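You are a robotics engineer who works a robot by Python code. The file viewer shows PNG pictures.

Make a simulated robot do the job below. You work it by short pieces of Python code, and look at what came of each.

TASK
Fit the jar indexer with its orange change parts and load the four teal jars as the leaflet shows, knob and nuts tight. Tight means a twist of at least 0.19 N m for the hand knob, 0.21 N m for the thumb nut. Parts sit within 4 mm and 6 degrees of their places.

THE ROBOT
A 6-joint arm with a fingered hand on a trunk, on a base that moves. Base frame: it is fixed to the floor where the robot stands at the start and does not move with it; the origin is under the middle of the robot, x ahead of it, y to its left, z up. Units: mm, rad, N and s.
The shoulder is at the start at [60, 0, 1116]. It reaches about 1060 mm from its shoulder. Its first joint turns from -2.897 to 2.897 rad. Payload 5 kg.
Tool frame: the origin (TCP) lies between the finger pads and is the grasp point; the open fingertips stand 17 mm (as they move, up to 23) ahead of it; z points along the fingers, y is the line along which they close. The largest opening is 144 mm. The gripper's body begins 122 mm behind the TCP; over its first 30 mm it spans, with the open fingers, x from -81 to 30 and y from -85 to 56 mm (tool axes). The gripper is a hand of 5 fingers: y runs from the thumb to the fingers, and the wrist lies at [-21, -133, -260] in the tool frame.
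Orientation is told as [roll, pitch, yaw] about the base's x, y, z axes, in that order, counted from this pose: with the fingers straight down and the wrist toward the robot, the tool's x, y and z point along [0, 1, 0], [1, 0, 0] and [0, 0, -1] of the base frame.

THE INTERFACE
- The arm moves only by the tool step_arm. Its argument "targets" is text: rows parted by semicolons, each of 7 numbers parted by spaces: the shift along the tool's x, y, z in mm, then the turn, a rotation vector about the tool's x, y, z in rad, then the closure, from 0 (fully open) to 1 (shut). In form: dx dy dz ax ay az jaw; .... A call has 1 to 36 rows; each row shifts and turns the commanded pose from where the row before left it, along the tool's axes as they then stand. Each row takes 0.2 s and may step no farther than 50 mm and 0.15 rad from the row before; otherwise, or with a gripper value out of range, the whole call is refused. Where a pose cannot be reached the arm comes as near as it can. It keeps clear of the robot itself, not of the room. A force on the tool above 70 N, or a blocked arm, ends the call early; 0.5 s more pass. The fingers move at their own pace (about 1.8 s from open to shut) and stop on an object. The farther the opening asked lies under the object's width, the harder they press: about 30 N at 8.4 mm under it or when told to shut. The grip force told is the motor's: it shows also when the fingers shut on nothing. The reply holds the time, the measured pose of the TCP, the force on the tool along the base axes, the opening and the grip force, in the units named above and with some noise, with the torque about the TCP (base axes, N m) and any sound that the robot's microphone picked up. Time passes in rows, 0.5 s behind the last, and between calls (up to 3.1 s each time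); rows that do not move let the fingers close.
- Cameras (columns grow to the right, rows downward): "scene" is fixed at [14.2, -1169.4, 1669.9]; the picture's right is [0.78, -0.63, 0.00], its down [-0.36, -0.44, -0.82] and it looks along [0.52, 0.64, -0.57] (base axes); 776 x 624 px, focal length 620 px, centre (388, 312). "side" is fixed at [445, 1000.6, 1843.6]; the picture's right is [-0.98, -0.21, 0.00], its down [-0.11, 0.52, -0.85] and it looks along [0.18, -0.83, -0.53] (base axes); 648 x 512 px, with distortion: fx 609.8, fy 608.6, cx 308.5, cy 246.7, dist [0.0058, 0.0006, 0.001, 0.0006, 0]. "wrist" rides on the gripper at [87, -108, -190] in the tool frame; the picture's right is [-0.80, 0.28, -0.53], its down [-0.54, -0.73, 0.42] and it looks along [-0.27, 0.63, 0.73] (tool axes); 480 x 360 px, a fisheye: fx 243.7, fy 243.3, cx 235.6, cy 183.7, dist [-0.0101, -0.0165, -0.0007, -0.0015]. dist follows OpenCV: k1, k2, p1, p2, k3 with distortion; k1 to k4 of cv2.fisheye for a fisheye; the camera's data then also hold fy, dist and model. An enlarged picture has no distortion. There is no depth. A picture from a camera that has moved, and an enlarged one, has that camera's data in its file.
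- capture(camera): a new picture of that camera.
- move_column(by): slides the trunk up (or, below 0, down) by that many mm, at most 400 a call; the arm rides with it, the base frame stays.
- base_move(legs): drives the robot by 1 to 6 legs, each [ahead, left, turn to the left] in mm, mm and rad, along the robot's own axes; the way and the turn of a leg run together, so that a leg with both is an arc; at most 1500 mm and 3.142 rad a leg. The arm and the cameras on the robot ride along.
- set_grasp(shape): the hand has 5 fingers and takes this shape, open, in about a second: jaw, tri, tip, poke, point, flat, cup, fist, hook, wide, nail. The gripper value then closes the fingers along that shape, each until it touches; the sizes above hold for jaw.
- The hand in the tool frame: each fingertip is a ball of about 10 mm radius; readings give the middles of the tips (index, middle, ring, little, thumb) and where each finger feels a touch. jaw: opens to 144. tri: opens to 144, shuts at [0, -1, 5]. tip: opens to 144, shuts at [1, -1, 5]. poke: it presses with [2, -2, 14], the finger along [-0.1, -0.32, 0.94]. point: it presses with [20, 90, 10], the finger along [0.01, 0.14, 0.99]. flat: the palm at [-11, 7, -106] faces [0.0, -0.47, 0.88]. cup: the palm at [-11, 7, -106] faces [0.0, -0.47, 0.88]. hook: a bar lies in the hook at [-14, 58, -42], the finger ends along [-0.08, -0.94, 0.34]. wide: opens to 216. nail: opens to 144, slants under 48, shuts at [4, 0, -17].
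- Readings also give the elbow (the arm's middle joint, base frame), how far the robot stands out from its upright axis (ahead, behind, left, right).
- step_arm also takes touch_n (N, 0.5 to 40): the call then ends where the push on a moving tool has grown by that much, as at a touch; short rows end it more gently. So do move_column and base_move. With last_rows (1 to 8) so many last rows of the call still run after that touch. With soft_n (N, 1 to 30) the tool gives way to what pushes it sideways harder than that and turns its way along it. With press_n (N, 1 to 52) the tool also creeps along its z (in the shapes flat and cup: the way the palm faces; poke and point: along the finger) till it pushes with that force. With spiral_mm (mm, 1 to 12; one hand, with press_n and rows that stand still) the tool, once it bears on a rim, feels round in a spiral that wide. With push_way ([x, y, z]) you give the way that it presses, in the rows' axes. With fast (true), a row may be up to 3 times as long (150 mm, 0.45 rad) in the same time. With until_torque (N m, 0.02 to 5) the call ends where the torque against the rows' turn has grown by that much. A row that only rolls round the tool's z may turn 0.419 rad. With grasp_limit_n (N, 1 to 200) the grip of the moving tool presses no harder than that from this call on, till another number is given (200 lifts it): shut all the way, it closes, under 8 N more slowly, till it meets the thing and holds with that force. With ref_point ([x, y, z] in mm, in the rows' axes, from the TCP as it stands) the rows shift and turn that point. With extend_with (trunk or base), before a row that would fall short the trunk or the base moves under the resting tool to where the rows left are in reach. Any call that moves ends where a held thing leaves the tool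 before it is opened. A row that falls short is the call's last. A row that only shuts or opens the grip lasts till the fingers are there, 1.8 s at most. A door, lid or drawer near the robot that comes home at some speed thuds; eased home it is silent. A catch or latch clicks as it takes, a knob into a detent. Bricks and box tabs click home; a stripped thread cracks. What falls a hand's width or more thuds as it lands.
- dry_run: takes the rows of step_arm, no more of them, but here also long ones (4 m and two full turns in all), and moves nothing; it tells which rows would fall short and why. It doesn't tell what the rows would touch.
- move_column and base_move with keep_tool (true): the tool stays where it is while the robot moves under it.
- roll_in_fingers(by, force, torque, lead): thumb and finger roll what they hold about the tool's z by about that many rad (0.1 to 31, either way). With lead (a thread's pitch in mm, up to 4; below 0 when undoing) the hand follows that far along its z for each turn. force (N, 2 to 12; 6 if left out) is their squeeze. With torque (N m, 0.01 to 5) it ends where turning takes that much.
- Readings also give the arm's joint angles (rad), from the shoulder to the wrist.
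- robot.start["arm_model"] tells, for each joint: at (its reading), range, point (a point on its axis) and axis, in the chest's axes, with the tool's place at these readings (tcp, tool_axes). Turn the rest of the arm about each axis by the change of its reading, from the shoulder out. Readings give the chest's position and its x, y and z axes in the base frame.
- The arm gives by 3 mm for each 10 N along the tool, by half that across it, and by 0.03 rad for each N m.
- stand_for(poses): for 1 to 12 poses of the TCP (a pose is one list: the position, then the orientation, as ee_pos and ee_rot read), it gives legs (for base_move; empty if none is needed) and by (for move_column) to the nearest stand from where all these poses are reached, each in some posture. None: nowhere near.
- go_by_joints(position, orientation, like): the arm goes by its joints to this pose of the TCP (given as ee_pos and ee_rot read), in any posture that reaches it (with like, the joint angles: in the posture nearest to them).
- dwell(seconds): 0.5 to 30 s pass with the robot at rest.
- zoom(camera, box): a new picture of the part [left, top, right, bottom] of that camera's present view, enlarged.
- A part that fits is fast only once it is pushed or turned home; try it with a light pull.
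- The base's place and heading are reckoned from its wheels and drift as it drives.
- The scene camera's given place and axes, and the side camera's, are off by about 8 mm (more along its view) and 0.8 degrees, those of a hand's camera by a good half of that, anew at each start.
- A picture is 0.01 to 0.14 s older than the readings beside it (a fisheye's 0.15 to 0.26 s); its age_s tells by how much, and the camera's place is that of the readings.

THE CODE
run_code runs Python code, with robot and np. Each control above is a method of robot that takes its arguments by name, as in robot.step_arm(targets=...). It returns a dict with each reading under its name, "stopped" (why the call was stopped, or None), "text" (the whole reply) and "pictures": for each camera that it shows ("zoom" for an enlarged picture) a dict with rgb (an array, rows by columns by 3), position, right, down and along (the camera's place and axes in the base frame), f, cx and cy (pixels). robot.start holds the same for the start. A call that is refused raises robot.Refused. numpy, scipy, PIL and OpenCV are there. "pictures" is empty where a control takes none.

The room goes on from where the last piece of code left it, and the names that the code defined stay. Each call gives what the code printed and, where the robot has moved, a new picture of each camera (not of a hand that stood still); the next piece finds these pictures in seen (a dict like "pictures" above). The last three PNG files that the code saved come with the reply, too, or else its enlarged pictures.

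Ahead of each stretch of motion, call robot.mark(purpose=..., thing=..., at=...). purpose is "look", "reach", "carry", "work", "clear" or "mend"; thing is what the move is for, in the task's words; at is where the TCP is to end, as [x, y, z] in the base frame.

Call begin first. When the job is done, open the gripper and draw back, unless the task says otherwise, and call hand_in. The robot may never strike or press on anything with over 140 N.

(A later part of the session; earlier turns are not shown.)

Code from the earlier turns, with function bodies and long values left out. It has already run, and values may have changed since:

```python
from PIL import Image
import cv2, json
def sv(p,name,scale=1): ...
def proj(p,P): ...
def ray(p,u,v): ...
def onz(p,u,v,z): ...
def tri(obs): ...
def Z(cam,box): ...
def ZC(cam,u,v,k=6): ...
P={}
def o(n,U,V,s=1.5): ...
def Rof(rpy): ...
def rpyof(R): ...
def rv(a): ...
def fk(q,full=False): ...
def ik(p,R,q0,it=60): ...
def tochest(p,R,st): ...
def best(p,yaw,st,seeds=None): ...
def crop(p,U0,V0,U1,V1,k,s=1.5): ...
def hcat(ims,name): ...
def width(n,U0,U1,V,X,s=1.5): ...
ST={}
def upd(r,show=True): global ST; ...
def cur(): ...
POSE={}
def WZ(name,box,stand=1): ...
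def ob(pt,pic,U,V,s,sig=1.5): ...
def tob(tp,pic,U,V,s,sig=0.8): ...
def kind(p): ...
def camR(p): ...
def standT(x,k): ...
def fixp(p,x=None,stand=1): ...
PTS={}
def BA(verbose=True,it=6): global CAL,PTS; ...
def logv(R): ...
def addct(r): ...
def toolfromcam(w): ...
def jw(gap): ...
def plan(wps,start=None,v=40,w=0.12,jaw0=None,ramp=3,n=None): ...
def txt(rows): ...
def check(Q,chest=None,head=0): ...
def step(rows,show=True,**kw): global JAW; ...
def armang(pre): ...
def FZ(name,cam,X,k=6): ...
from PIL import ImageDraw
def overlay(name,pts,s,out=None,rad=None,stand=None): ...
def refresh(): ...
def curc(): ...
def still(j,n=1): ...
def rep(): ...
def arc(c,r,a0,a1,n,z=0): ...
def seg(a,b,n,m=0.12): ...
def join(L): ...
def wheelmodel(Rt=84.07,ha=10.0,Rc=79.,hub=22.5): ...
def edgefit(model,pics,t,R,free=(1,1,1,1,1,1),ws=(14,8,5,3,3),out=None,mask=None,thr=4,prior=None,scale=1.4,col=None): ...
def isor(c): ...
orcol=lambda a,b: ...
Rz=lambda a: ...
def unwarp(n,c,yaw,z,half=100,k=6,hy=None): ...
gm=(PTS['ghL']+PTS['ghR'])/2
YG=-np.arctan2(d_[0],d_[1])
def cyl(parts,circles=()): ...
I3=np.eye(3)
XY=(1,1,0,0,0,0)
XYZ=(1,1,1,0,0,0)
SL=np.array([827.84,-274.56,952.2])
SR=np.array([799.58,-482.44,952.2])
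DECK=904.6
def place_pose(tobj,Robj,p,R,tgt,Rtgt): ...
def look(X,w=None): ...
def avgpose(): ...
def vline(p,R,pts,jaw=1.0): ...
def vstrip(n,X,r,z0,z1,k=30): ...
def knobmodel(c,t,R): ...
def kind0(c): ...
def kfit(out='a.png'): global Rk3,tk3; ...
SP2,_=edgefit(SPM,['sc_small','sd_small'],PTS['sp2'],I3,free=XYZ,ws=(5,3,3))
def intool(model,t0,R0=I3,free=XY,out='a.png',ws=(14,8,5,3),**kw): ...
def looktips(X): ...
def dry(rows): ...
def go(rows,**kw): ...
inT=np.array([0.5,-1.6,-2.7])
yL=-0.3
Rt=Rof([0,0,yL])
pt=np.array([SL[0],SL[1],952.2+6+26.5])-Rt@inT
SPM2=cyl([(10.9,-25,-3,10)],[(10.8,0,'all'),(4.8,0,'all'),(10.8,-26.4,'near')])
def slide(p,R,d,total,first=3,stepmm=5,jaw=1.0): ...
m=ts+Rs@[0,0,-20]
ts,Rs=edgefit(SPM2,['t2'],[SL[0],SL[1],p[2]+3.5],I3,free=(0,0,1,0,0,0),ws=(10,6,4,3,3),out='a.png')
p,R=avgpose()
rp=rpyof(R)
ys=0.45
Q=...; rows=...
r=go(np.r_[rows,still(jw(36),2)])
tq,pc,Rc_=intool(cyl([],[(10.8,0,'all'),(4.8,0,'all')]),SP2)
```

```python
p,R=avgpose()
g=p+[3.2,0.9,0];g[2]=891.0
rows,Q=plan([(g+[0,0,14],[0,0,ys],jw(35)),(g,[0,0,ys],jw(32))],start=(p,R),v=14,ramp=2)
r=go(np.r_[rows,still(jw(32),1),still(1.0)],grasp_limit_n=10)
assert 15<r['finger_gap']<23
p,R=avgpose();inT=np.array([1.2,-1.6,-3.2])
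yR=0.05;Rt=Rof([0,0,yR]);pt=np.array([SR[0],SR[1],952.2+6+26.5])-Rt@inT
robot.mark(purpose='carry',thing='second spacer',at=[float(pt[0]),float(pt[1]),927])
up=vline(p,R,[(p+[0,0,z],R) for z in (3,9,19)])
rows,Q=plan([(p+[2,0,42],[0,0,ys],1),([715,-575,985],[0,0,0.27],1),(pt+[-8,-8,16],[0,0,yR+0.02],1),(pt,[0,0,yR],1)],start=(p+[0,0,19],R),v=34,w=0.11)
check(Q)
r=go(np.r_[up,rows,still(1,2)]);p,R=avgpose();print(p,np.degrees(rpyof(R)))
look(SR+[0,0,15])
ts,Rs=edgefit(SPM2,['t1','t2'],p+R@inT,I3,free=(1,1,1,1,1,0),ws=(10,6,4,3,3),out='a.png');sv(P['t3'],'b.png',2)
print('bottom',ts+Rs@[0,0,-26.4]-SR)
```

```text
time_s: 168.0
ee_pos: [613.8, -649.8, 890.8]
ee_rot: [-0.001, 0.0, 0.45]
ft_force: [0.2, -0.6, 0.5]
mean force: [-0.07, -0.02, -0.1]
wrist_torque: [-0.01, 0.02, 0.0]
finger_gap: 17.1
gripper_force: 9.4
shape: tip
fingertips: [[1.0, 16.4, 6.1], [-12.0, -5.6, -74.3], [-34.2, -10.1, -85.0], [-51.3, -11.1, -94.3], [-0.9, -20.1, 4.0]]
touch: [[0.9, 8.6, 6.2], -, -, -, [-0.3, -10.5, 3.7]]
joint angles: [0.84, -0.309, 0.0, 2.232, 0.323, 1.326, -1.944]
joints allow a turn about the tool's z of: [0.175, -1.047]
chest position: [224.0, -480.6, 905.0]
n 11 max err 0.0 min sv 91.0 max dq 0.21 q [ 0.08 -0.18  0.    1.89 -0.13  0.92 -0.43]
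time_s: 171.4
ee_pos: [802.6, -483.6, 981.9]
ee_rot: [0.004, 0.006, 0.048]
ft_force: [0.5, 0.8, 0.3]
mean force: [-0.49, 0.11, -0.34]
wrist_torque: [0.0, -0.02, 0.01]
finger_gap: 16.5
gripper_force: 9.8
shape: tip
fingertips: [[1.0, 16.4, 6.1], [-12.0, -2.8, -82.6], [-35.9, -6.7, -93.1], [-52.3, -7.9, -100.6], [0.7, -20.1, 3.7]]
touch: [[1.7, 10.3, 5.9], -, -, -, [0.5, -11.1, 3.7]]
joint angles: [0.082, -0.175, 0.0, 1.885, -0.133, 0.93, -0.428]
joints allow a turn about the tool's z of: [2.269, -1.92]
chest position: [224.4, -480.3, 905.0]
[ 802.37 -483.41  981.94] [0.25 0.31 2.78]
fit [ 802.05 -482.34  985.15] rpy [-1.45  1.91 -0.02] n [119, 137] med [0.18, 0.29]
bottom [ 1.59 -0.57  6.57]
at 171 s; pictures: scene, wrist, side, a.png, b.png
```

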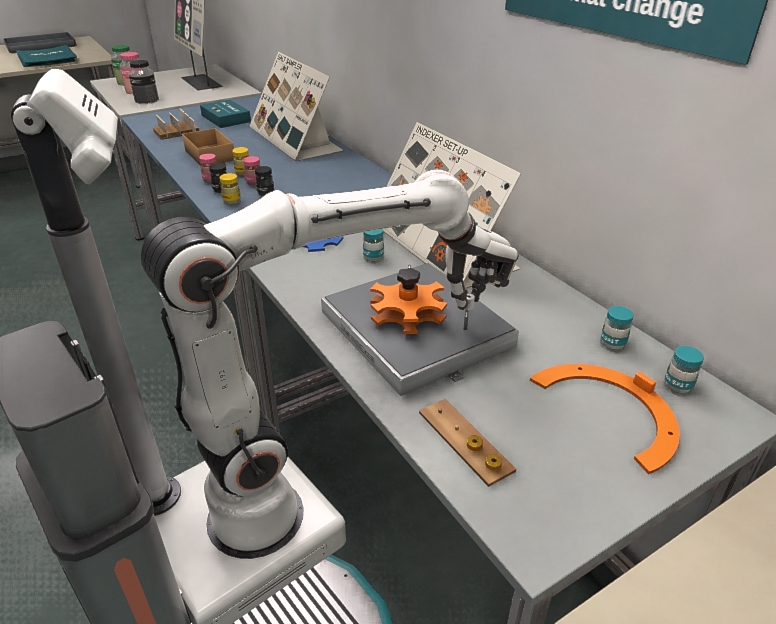

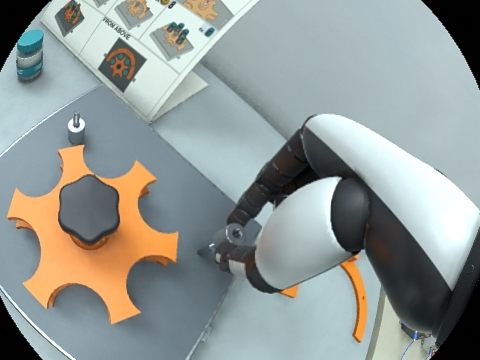

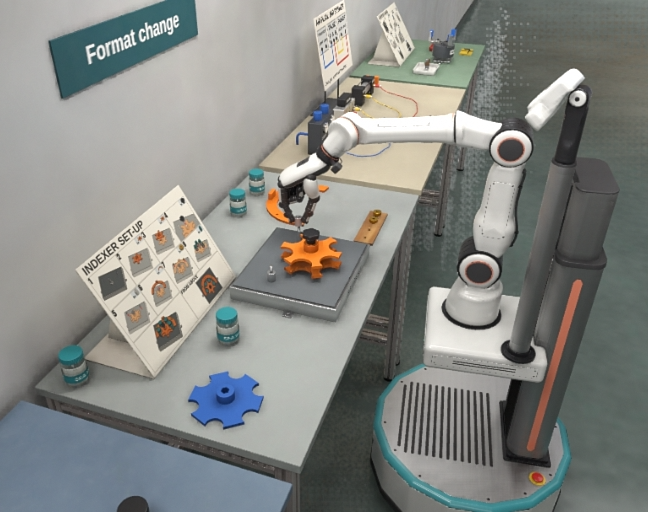

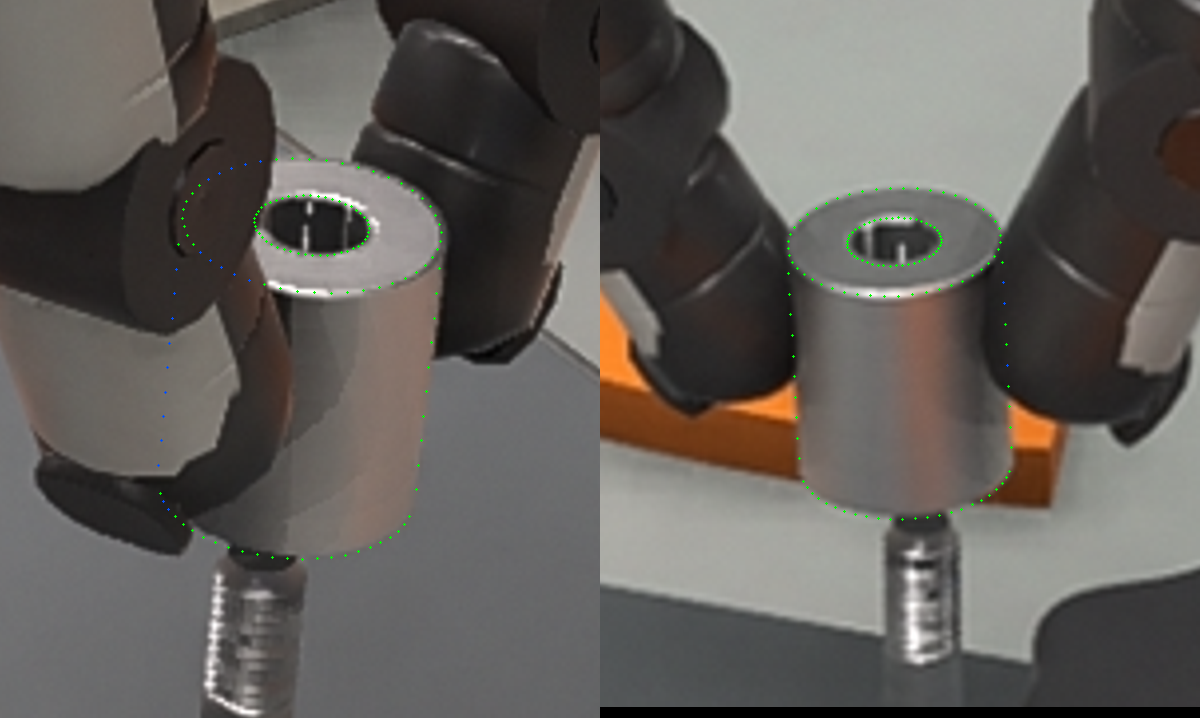

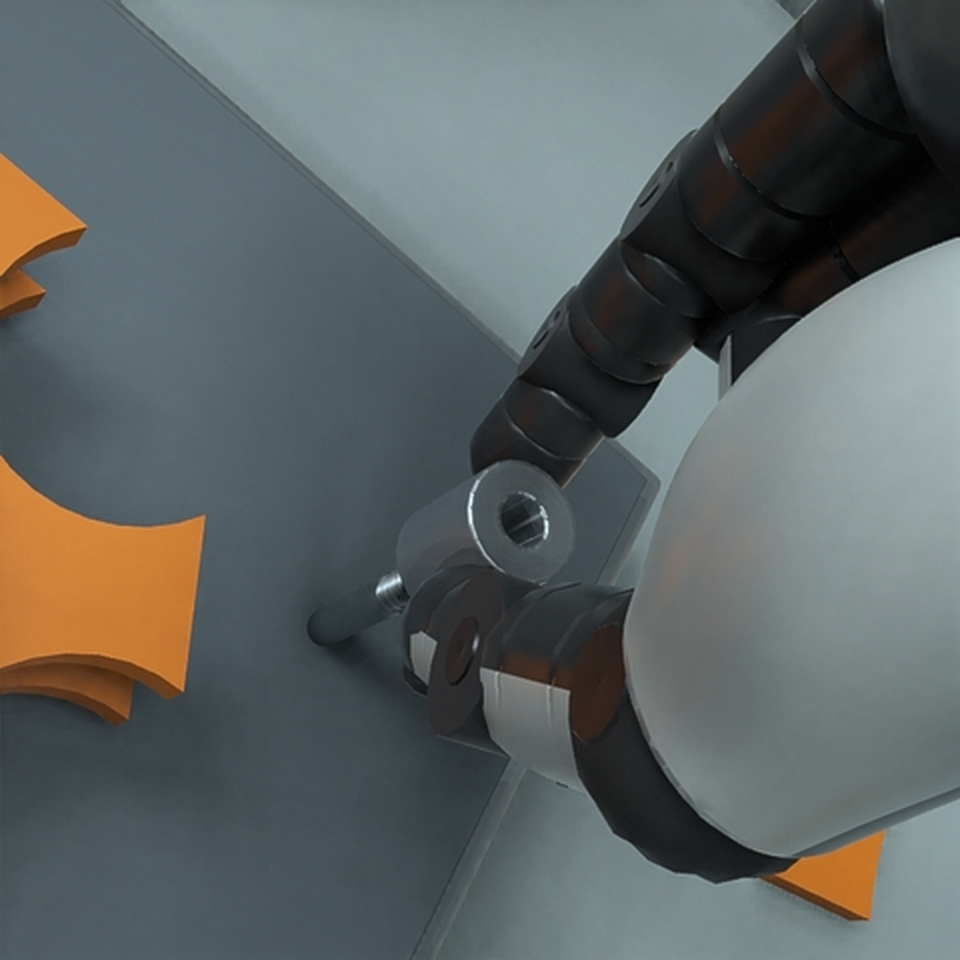

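```python
m=ts+Rs@[0,0,-20]
r=go(slide(p,R,SR-m,ts[2]-26.4-DECK+1.5),touch_n=4)
p,R=avgpose();print(p)
look(SR-[0,0,15])
ts,Rs=edgefit(SPM2,['t1'],[SR[0],SR[1],p[2]+4],I3,free=(0,0,1,0,0,0),ws=(10,6,4,3,3),out='a.png');sv(P['t3'],'b.png',2)
```

```text
time_s: 174.3
ee_pos: [800.8, -483.0, 927.1]
ee_rot: [0.004, 0.005, 0.048]
ft_force: [-0.9, 0.0, 3.0]
wrist_torque: [-0.01, -0.01, -0.01]
finger_gap: 16.5
gripper_force: 10.2
shape: tip
fingertips: [[1.0, 16.4, 6.1], [-12.0, -2.8, -82.6], [-35.9, -6.7, -93.1], [-52.3, -7.9, -100.6], [0.7, -20.1, 3.7]]
touch: [[2.0, 8.4, 5.5], -, -, -, [0.3, -10.8, 3.9]]
joint angles: [0.08, -0.161, 0.0, 2.007, -0.068, 0.768, -0.407]
joints allow a turn about the tool's z of: [2.618, -1.92]
chest position: [224.2, -480.4, 905.1]
[ 801.19 -482.6   926.87]
fit [ 799.58 -482.44  931.18] rpy [0. 0. 0.] n [106] med [0.18]
at 174 s; pictures: scene, wrist, side, a.png, b.png
```

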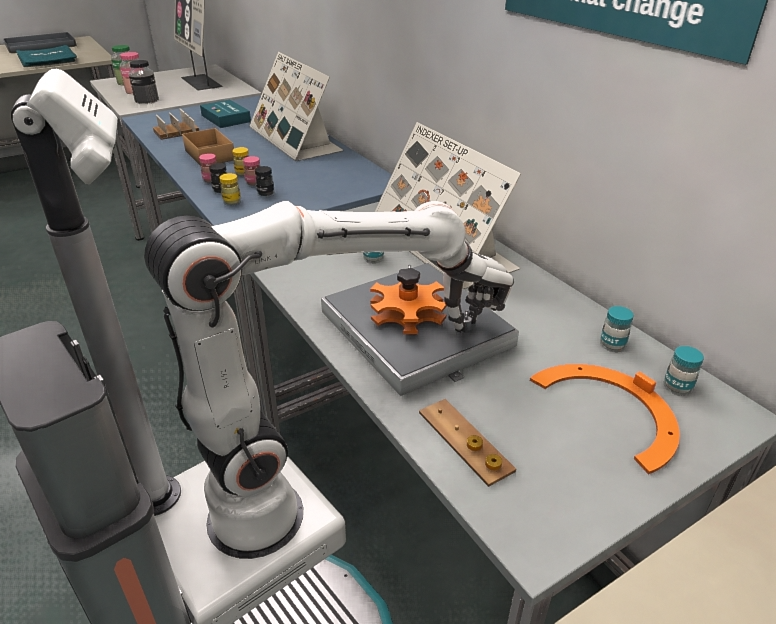

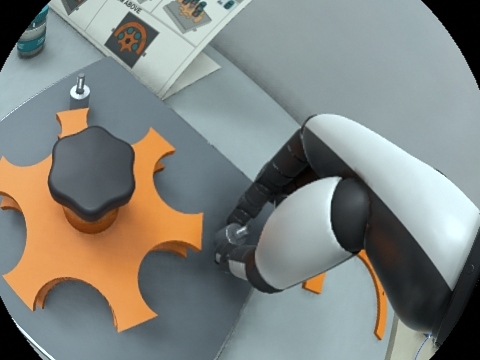

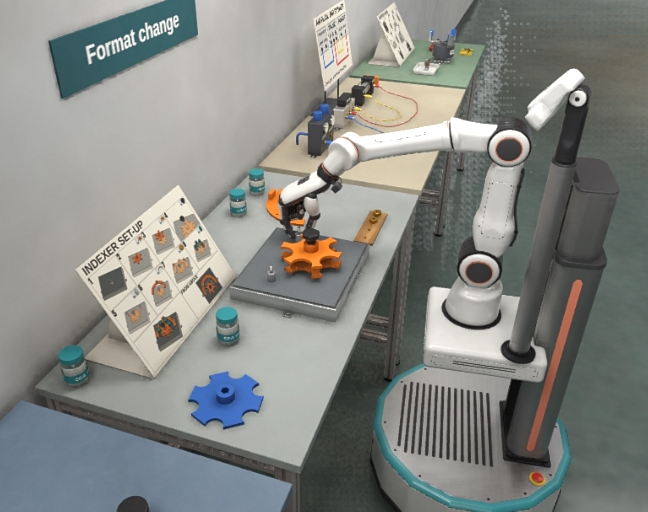

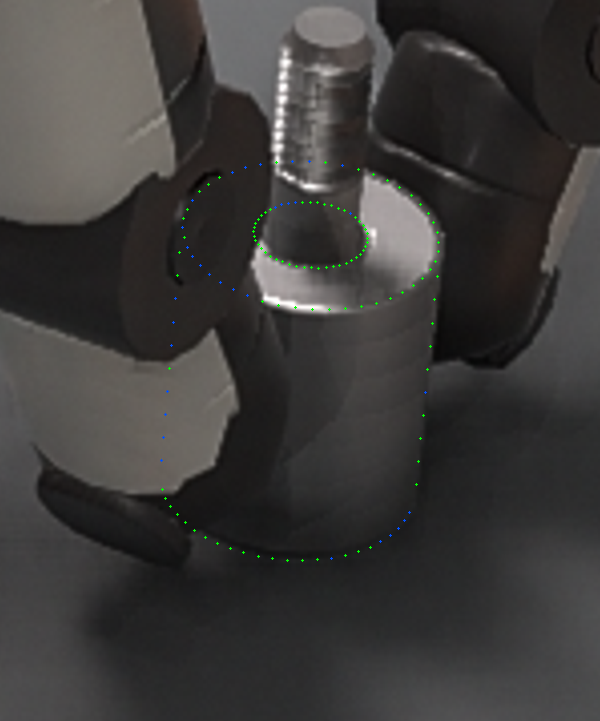

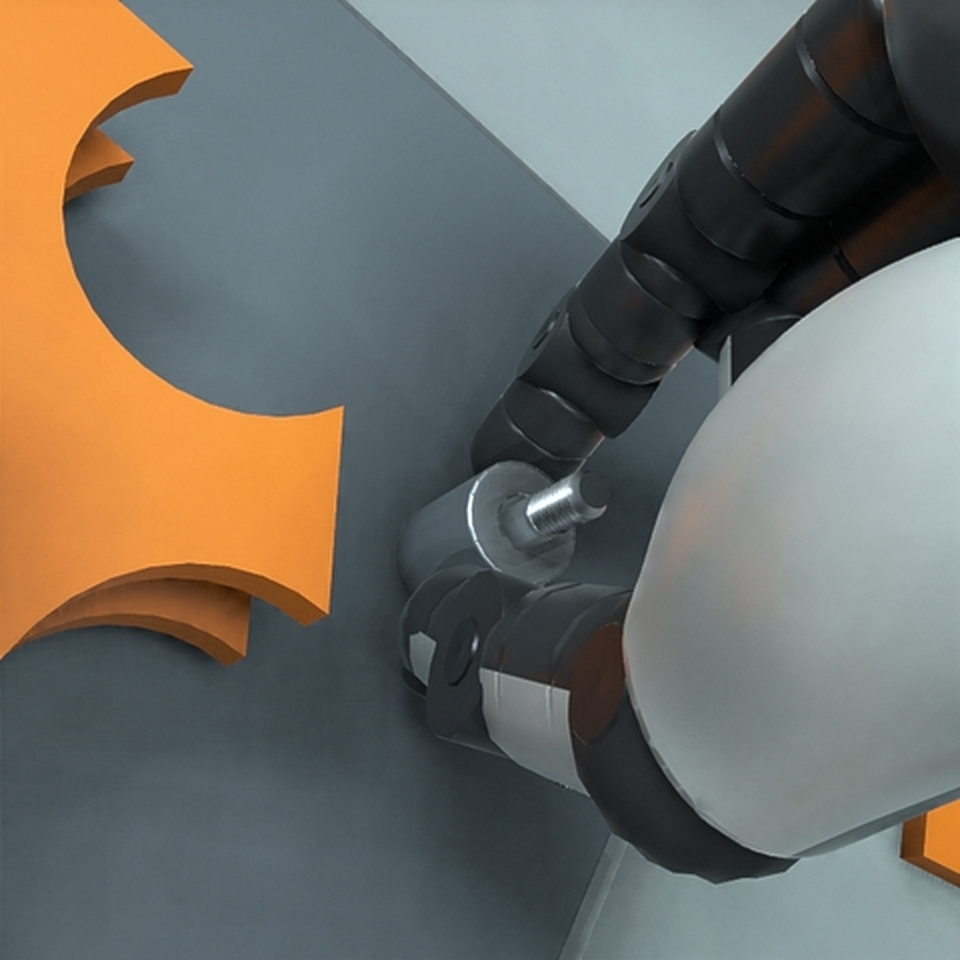

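```python
p,R=avgpose()
FZ('hs','scene',p+[15,-10,45]);FZ('hd','side',p+[15,-10,45])
def toolview(n,xt,y0=-90,y1=100,z0=-150,z1=30,k=4):
    p,R,_=POSE[n];ys_=np.arange(y0,y1,1/k);zs=np.arange(z0,z1,1/k);Y,Zz=np.meshgrid(ys_,zs)
    W=p+np.c_[np.full(Y.size,xt),Y.ravel(),Zz.ravel()]@R.T
    u=proj(fixp(P[n]),W).astype('f4')-.5
    im=Image.fromarray(cv2.remap(P[n]['rgb'],u[:,0].reshape(Y.shape),u[:,1].reshape(Y.shape),cv2.INTER_CUBIC));im=im.point(lambda v:255*(v/255)**0.6);d=ImageDraw.Draw(im)
    for y in range(-80,y1,20): d.line([(y-y0)*k,0,(y-y0)*k,im.height],fill=(0,200,0));d.text(((y-y0)*k+2,2),str(y),fill=(255,0,0))
    for z in range(-140,z1,20): d.line([0,(z-z0)*k,im.width,(z-z0)*k],fill=(0,200,0));d.text((2,(z-z0)*k+2),str(z),fill=(255,0,0))
    return im
hcat([toolview('hd',10),toolview('hd',-3)],'a.png')
hcat([Image.fromarray(P['hs']['rgb']).point(lambda v:255*(v/255)**0.6),Image.fromarray(P['hd']['rgb']).point(lambda v:255*(v/255)**0.6)],'b.png')
hcat([toolview('sd_h2',-26),toolview('sc_h2',-68)],'c.png')
for a,b in [((748,267),(607,193)),((847,331),(572,229)),((826,345),(543,231)),((724,279),(581,191))]: pass
for a,b in [((748,267),(543,232)),((847,331),(582,191)),((826,345),(608,194)),((724,279),(571,237))]:
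    X,e=tri([(fixp(P['sc_g']),a[0]/1.5,a[1]/1.5),(fixp(P['sd_w2']),b[0]/1.5,b[1]/1.5)]);print(Rz(-YG)@(X-gm),e)
```

```text
[63.81 18.51 25.27] [0.22136867363531365, 0.22136867363530824]
[ 63.09 -18.99  25.34] [0.6029465329321926, 0.6029465329321022]
[ 52.47 -19.49  25.27] [0.35349219936644266, 0.3534921993666259]
[52.4  18.86 25.24] [0.13867931965437116, 0.13867931965441704]
at 174 s; pictures: a.png, b.png, c.png
```

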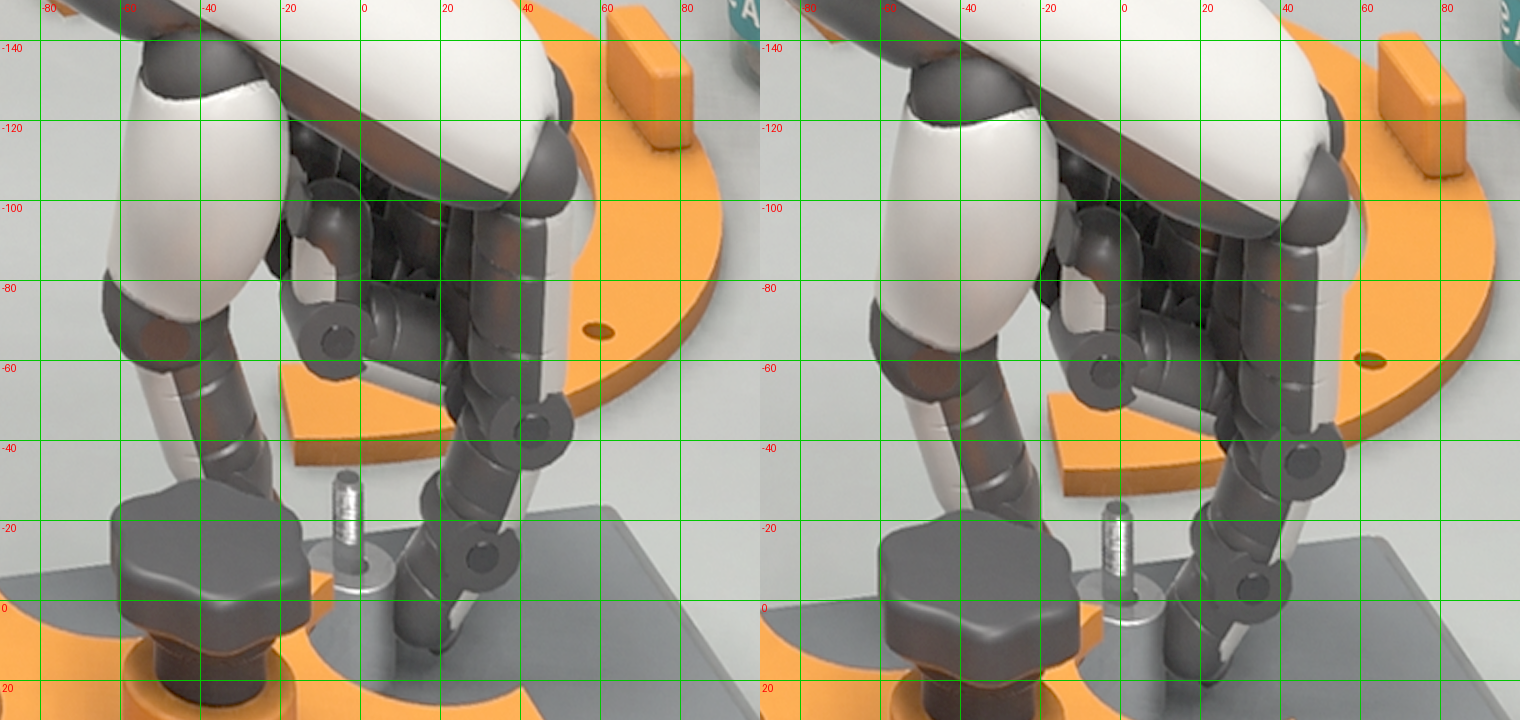

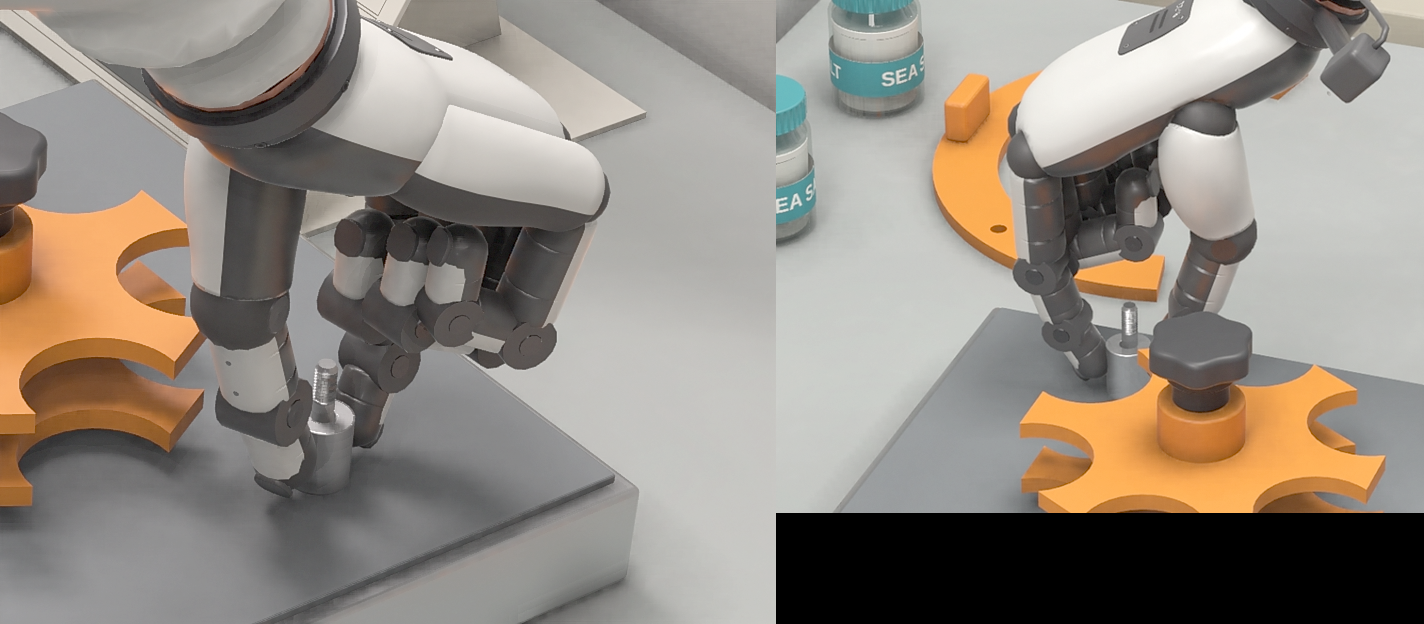

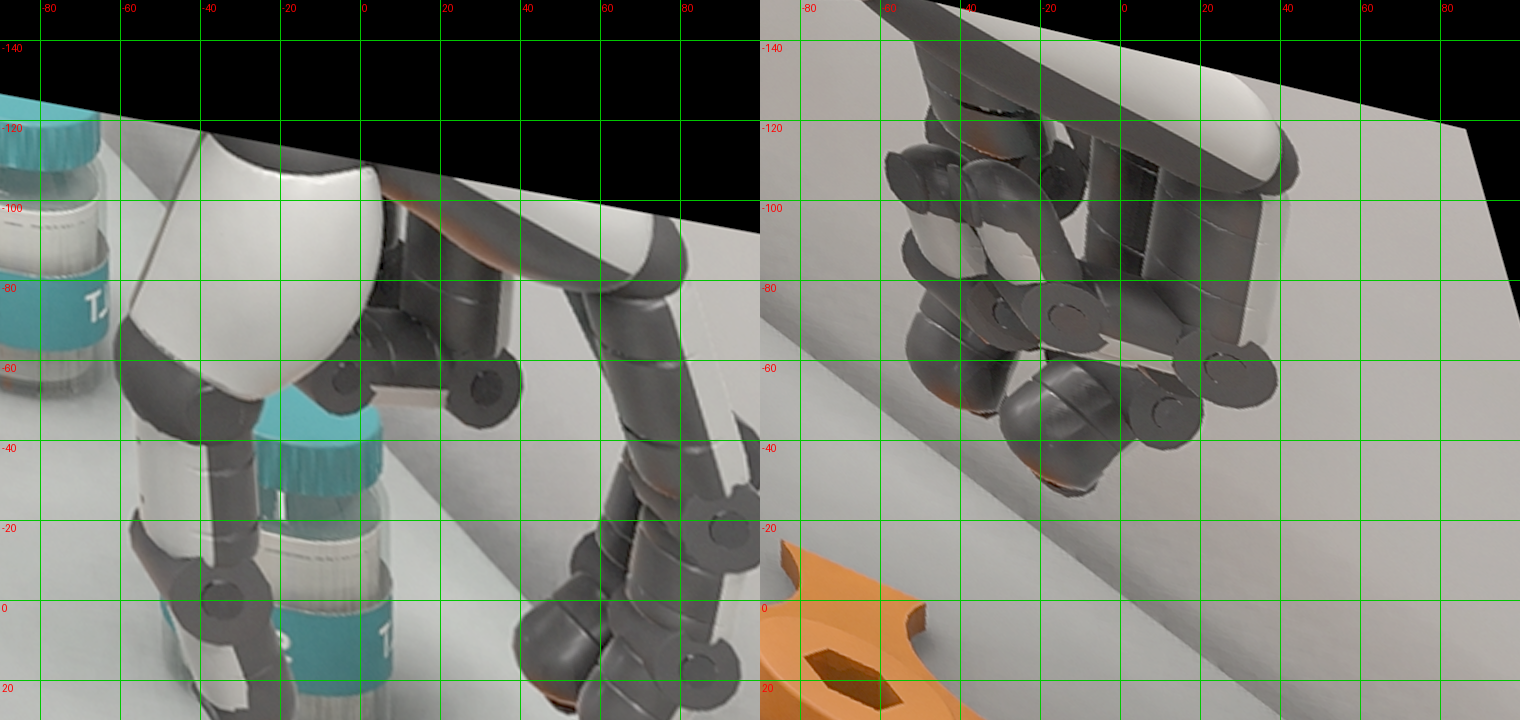

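```python
def guidemodel(Ri=106.4,Ro=142.6,al=103.0):
    a=np.radians(al);L=[arc((0,0),Ri,-a+.03,a-.03,70),arc((0,0),Ro,-a+.03,-0.2,40),arc((0,0),Ro,0.2,a-.03,40)]
    for s in (1,-1):
        e=np.array([np.cos(a),s*np.sin(a),0]);L+=[seg(Ri*e,Ro*e,12),arc((73.45,s*104.95),4.55,0,2*np.pi*15/16,16)]
    return join(L)
G0=gm-Rz(YG)@[73.45,0,0]
for Ri,Ro,al in [(106.4,142.6,103),(106.4,142.6,102.5),(106.4,142.6,103.5),(106.1,142.3,103),(106.7,142.9,103)]:
    tg,Rg_=edgefit(guidemodel(Ri,Ro,al),['sc_g','sd_w2'],G0,Rz(YG),col=orcol,ws=(6,4,3,3))
GM=guidemodel()
tg,Rg_=edgefit(GM,['sc_g','sd_w2'],G0,Rz(YG),col=orcol,ws=(6,4,3,3),out='a.png')
JM=cyl([(25,-12,-3,5)],[(24.4,-0.3,'far'),(25,-14.5,'near')])
JB,_=edgefit(JM,['sc_g','sd_w2'],PTS['jB'],I3,free=XYZ,ws=(6,4,3),out='b.png')
JA,_=edgefit(JM,['sc_w2','sd_w2'],PTS['jA'],I3,free=XYZ,ws=(6,4,3))
H=tg+Rg_@[73.45+58,0,0];print(H,Rg_.T@(JB-H))
```

```text
fit [ 835.38 -784.77  867.2 ] rpy [ 0.03 -0.11 -6.54] n [194, 176] med [0.13, 0.14]
fit [ 835.51 -784.79  867.36] rpy [ 0.04  0.03 -6.58] n [206, 176] med [0.13, 0.15]
fit [ 835.35 -784.81  867.15] rpy [ 0.04 -0.15 -6.47] n [182, 174] med [0.12, 0.15]
fit [ 835.89 -784.66  867.39] rpy [ 0.    0.04 -6.92] n [194, 176] med [0.25, 0.17]
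fit [ 835.1  -784.75  867.25] rpy [ 0.05 -0.07 -6.56] n [194, 176] med [0.13, 0.14]
fit [ 835.38 -784.77  867.2 ] rpy [ 0.03 -0.11 -6.54] n [194, 176] med [0.13, 0.14]
fit [1030.62 -837.8   942.06] rpy [0. 0. 0.] n [58, 58] med [0.24, 0.28]
fit [1048.84 -679.1   942.12] rpy [0. 0. 0.] n [58, 58] med [0.22, 0.26]
[ 965.97 -799.74  867.45] [ 68.7  -30.41  74.5 ]
at 174 s; pictures: a.png, b.png
```

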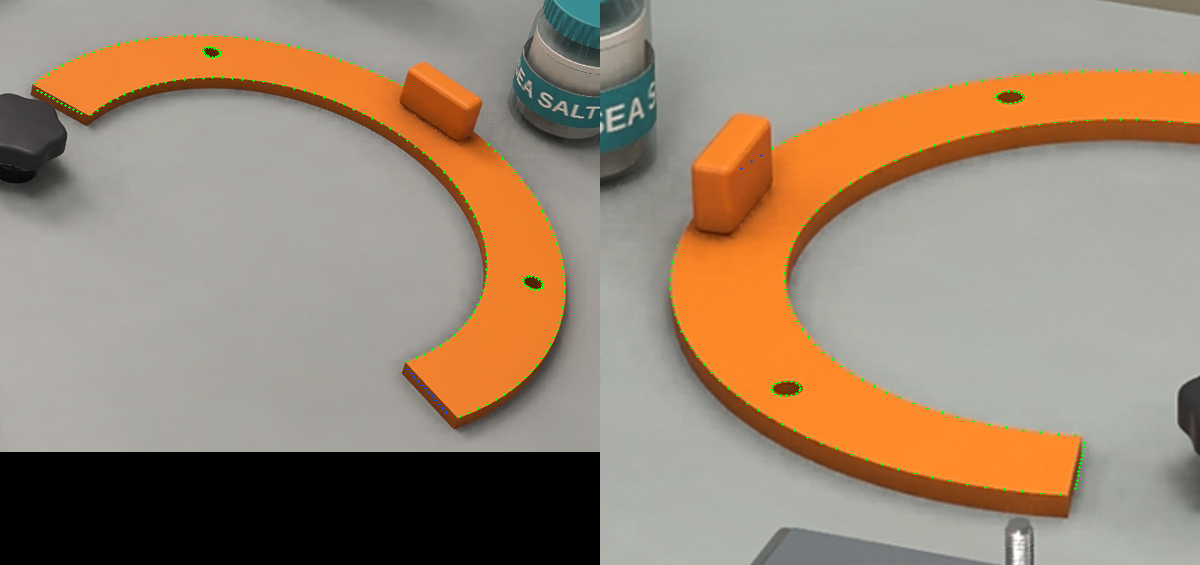

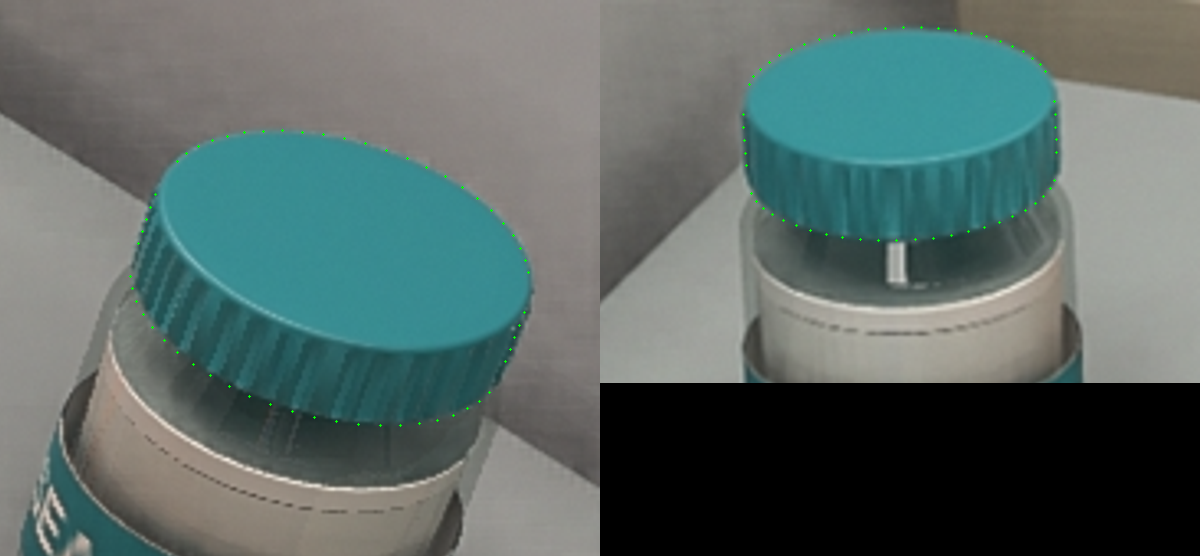

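```python
GM=guidemodel(106.45,142.65,102.7)
YG=np.radians(-6.54)
p,R=avgpose();rp=rpyof(R)
robot.mark(purpose='clear',thing='second spacer',at=[801,-483,982])
rows,Q=plan([(p+[0,0,55],[0,0,rp[2]],jw(34))],start=(p,R),jaw0=jw(34),v=28,ramp=2)
r=go(np.r_[still(jw(34)),rows],show=False);print(r['stopped'],r['ee_pos'],r['finger_gap'])
rpG=[-0.35,0,YG];RG=Rof(rpG)
gp=H+Rz(YG)@[0,3.5,0];gp[2]=883.2;gG=gp-RG@[0,-1,5];print(gG)
robot.mark(purpose='reach',thing='orange guide',at=gG.tolist())
r=upd(robot.set_grasp(shape='tri'),False);JAW=0
rows,Q=plan([([870,-640,985],[-0.16,0,-0.04],jw(60)),(gG+[-14,10,68],[-0.34,0,YG],jw(28)),(gG+[-3,2,45],rpG,jw(26))],start=avgpose(),v=34,w=0.1)
check(Q)
r=go(np.r_[rows,still(jw(26),3)]);p,R=avgpose();print(p,np.degrees(rpyof(R)))
FZ('hs','scene',p+[25,-10,15]);FZ('hd','side',p+[25,-10,15]);WZ('t3',[150,110,330,290])
tp=np.array(ST['fingertips']);TW=p+tp@R.T
hcat([overlay('hs',TW,1,None,10).point(lambda v:255*(v/255)**0.6),overlay('hd',TW,1,None,10).point(lambda v:255*(v/255)**0.6)],'b.png');sv(P['t3'],'c.png',2)
hcat([toolview('hd',22),toolview('hs',-24)],'a.png')
```

```text
None [799.7, -482.7, 978.5] 32.7
[ 967.56 -794.67  887.9 ]
n 13 max err 0.0 min sv 88.0 max dq 0.08 q [ 0.39  0.45  0.    1.27 -0.37  0.83 -0.53]
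time_s: 181.4
ee_pos: [964.3, -794.1, 933.8]
ee_rot: [-0.35, -0.001, -0.12]
ft_force: [0.5, -0.1, -0.2]
mean force: [0.19, 0.03, -0.15]
wrist_torque: [0.03, -0.02, -0.03]
finger_gap: 26.4
gripper_force: 0.1
shape: tri
fingertips: [[12.4, 22.7, 4.9], [-13.0, 23.1, 6.2], [-35.2, -9.9, -79.5], [-51.6, -12.4, -88.4], [0.3, -24.7, 3.8]]
joint angles: [0.389, 0.449, 0.0, 1.269, -0.375, 0.829, -0.525]
joints allow a turn about the tool's z of: [1.745, -0.873]
chest position: [224.2, -481.7, 906.9]
[ 964.46 -794.08  933.62] [-20.12  -0.09  -6.84]
at 181 s; pictures: scene, wrist, side, b.png, c.png, a.png
```

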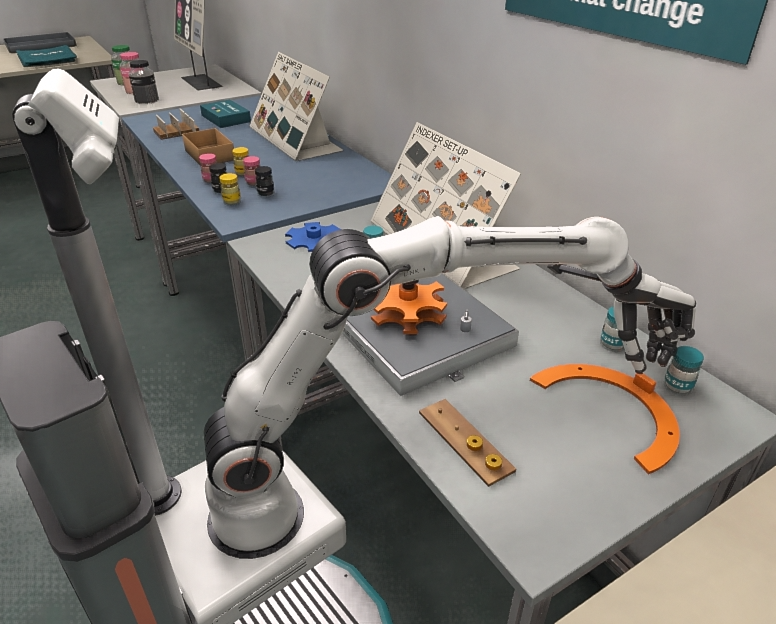

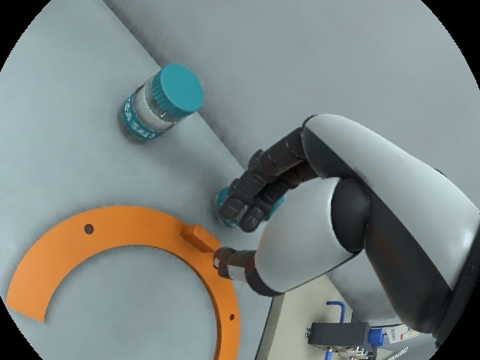

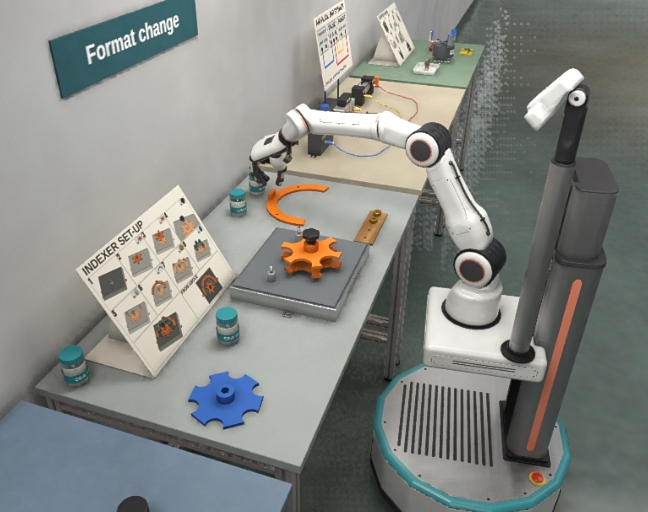

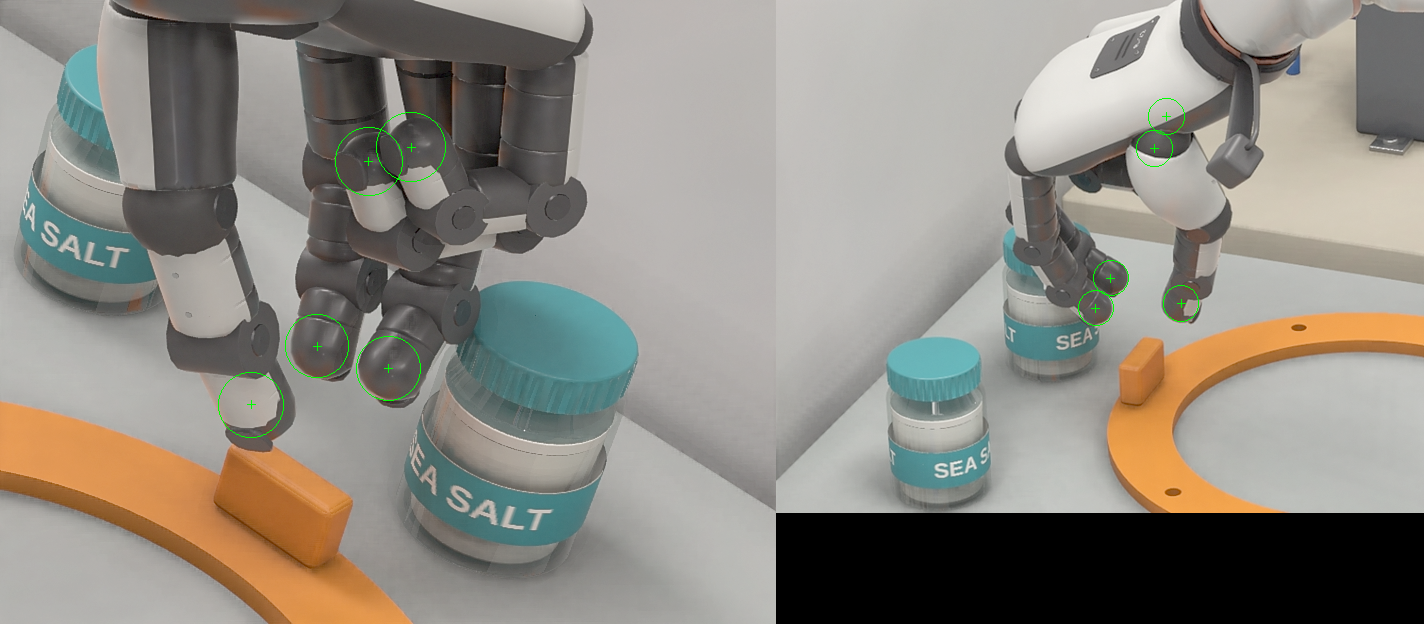

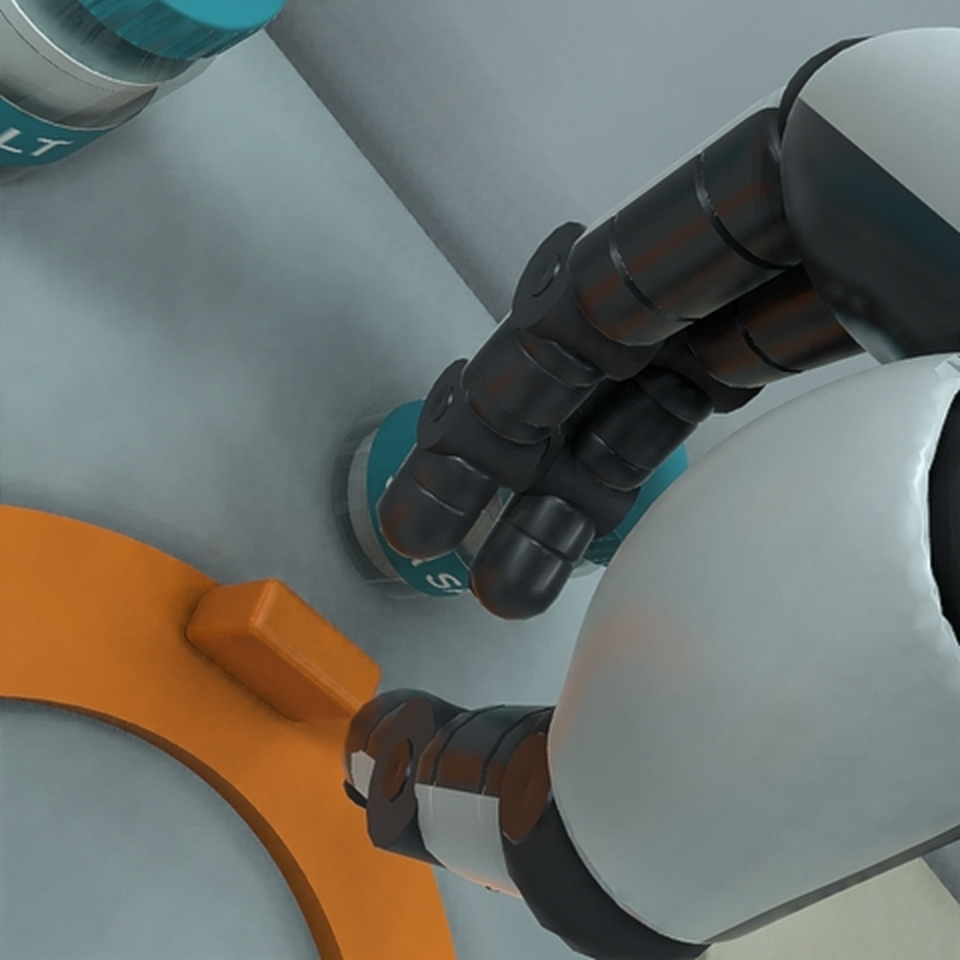

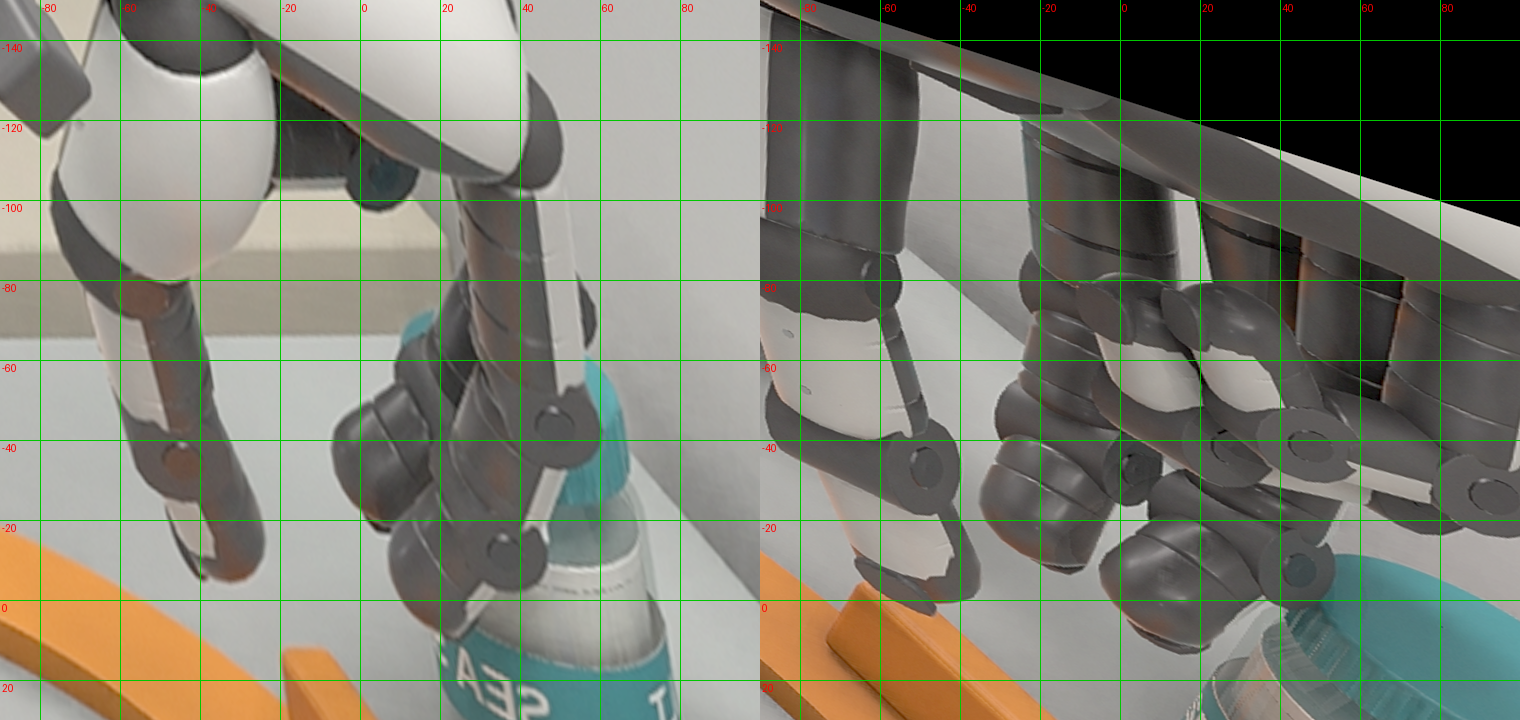

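```python
def chain(pts,n=8):
    pts=np.array(pts,float);return np.vstack([np.linspace(a,b,n) for a,b in zip(pts[:-1],pts[1:])])
def hand_tri(gap):
    d=(gap-26)/2
    return {'mid':chain([[-13,23+d,6],[-13,44.5+d,-8],[-13,62+d*.7,-44],[-13,48,-108]]),'idx':chain([[12.4,22.7+d,5],[12,37+d,-12],[12,48+d*.7,-44],[10,43,-102]]),
     'ring':chain([[-35,-10,-80],[-36,-3,-56],[-36,31,-53],[-36,35,-108]]),'lit':chain([[-52,-12,-88],[-56,-2,-65],[-58,27,-58],[-60,30,-110]]),'th':chain([[0,-24.7-d,4],[0,-36-d,-16],[0,-52-d*.7,-58],[0,-45,-130]])}
def dcyl(X,c,r,z0,z1):
    dr=np.linalg.norm(X[:,:2]-np.array(c)[:2],axis=1)-r;dz=np.maximum(X[:,2]-z1,z0-X[:,2])
    return np.where((dr>0)&(dz>0),np.hypot(dr,dz),np.maximum(dr,dz))
def djar(X,J): return np.minimum(dcyl(X,J,25.2,J[2]-15,J[2]),dcyl(X,J,27.5,J[2]-82,J[2]-17))
for roll,dy,sh,gap in [(-.35,0,3.5,26),(-.42,.2,2,26),(-.42,.2,2,22),(-.42,.14,3,23),(-.35,.2,2,23),(-.42,.25,1.5,24)]:
    R_=Rof([roll,0,YG+dy]);gp=H+Rz(YG)@[0,sh,0];gp[2]=883.0;g_=gp-R_@[0,-1,5]
    print(roll,dy,sh,gap,{k:round(float(min(djar(g_+[0,0,h]+v@R_.T,JB).min() for h in (0,10,20,30))-10.5),1) for k,v in hand_tri(gap).items()},[(Rz(-YG)@(g_+R_@t-H)).round(1).tolist() for t in ([12.4,22.7+(gap-26)/2,5],[-13,23+(gap-26)/2,6],[0,-24.7-(gap-26)/2,4])])
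tq,pc,Rc_=intool(GM,tg,Rg_,free=XY,col=orcol,ws=(8,5,3));print(tq-tg, pc-avgpose()[0])
```

```text
-0.35 0 3.5 26 {'mid': -3.3, 'idx': 21.5, 'ring': 7.7, 'lit': 14.7, 'th': 60.4} [[23.7, 15.1, 11.3], [24.0, -9.1, 19.1], [-23.7, 3.8, 16.5]]
-0.42 0.2 2 26 {'mid': 3.7, 'idx': 29.0, 'ring': 12.2, 'lit': 14.8, 'th': 58.1} [[21.0, 17.8, 10.5], [26.0, -5.3, 19.9], [-23.3, -2.3, 16.5]]
-0.42 0.2 2 22 {'mid': 4.5, 'idx': 29.9, 'ring': 12.2, 'lit': 14.8, 'th': 56.3} [[19.0, 17.4, 10.5], [24.0, -5.7, 19.9], [-21.3, -1.9, 16.5]]
-0.42 0.14 3 23 {'mid': 2.9, 'idx': 28.2, 'ring': 11.8, 'lit': 15.3, 'th': 57.7} [[20.4, 17.3, 10.5], [24.0, -6.0, 19.9], [-22.0, 0.3, 16.5]]
-0.35 0.2 2 23 {'mid': 3.2, 'idx': 29.1, 'ring': 8.6, 'lit': 11.8, 'th': 56.7} [[19.4, 17.8, 11.3], [24.5, -5.8, 19.1], [-21.8, -2.1, 16.5]]
-0.42 0.25 1.5 24 {'mid': 5.7, 'idx': 30.8, 'ring': 12.9, 'lit': 14.5, 'th': 56.5} [[19.2, 18.1, 10.5], [25.3, -4.7, 19.9], [-22.1, -3.7, 16.5]]
fit [ 834.09 -783.72  867.2 ] rpy [ 0.03 -0.11 -6.54] n [36] med [0.14]
[-1.29  1.05  0.  ] [ 0.16  0.02 -0.18]
at 181 s; pictures: a.png
```

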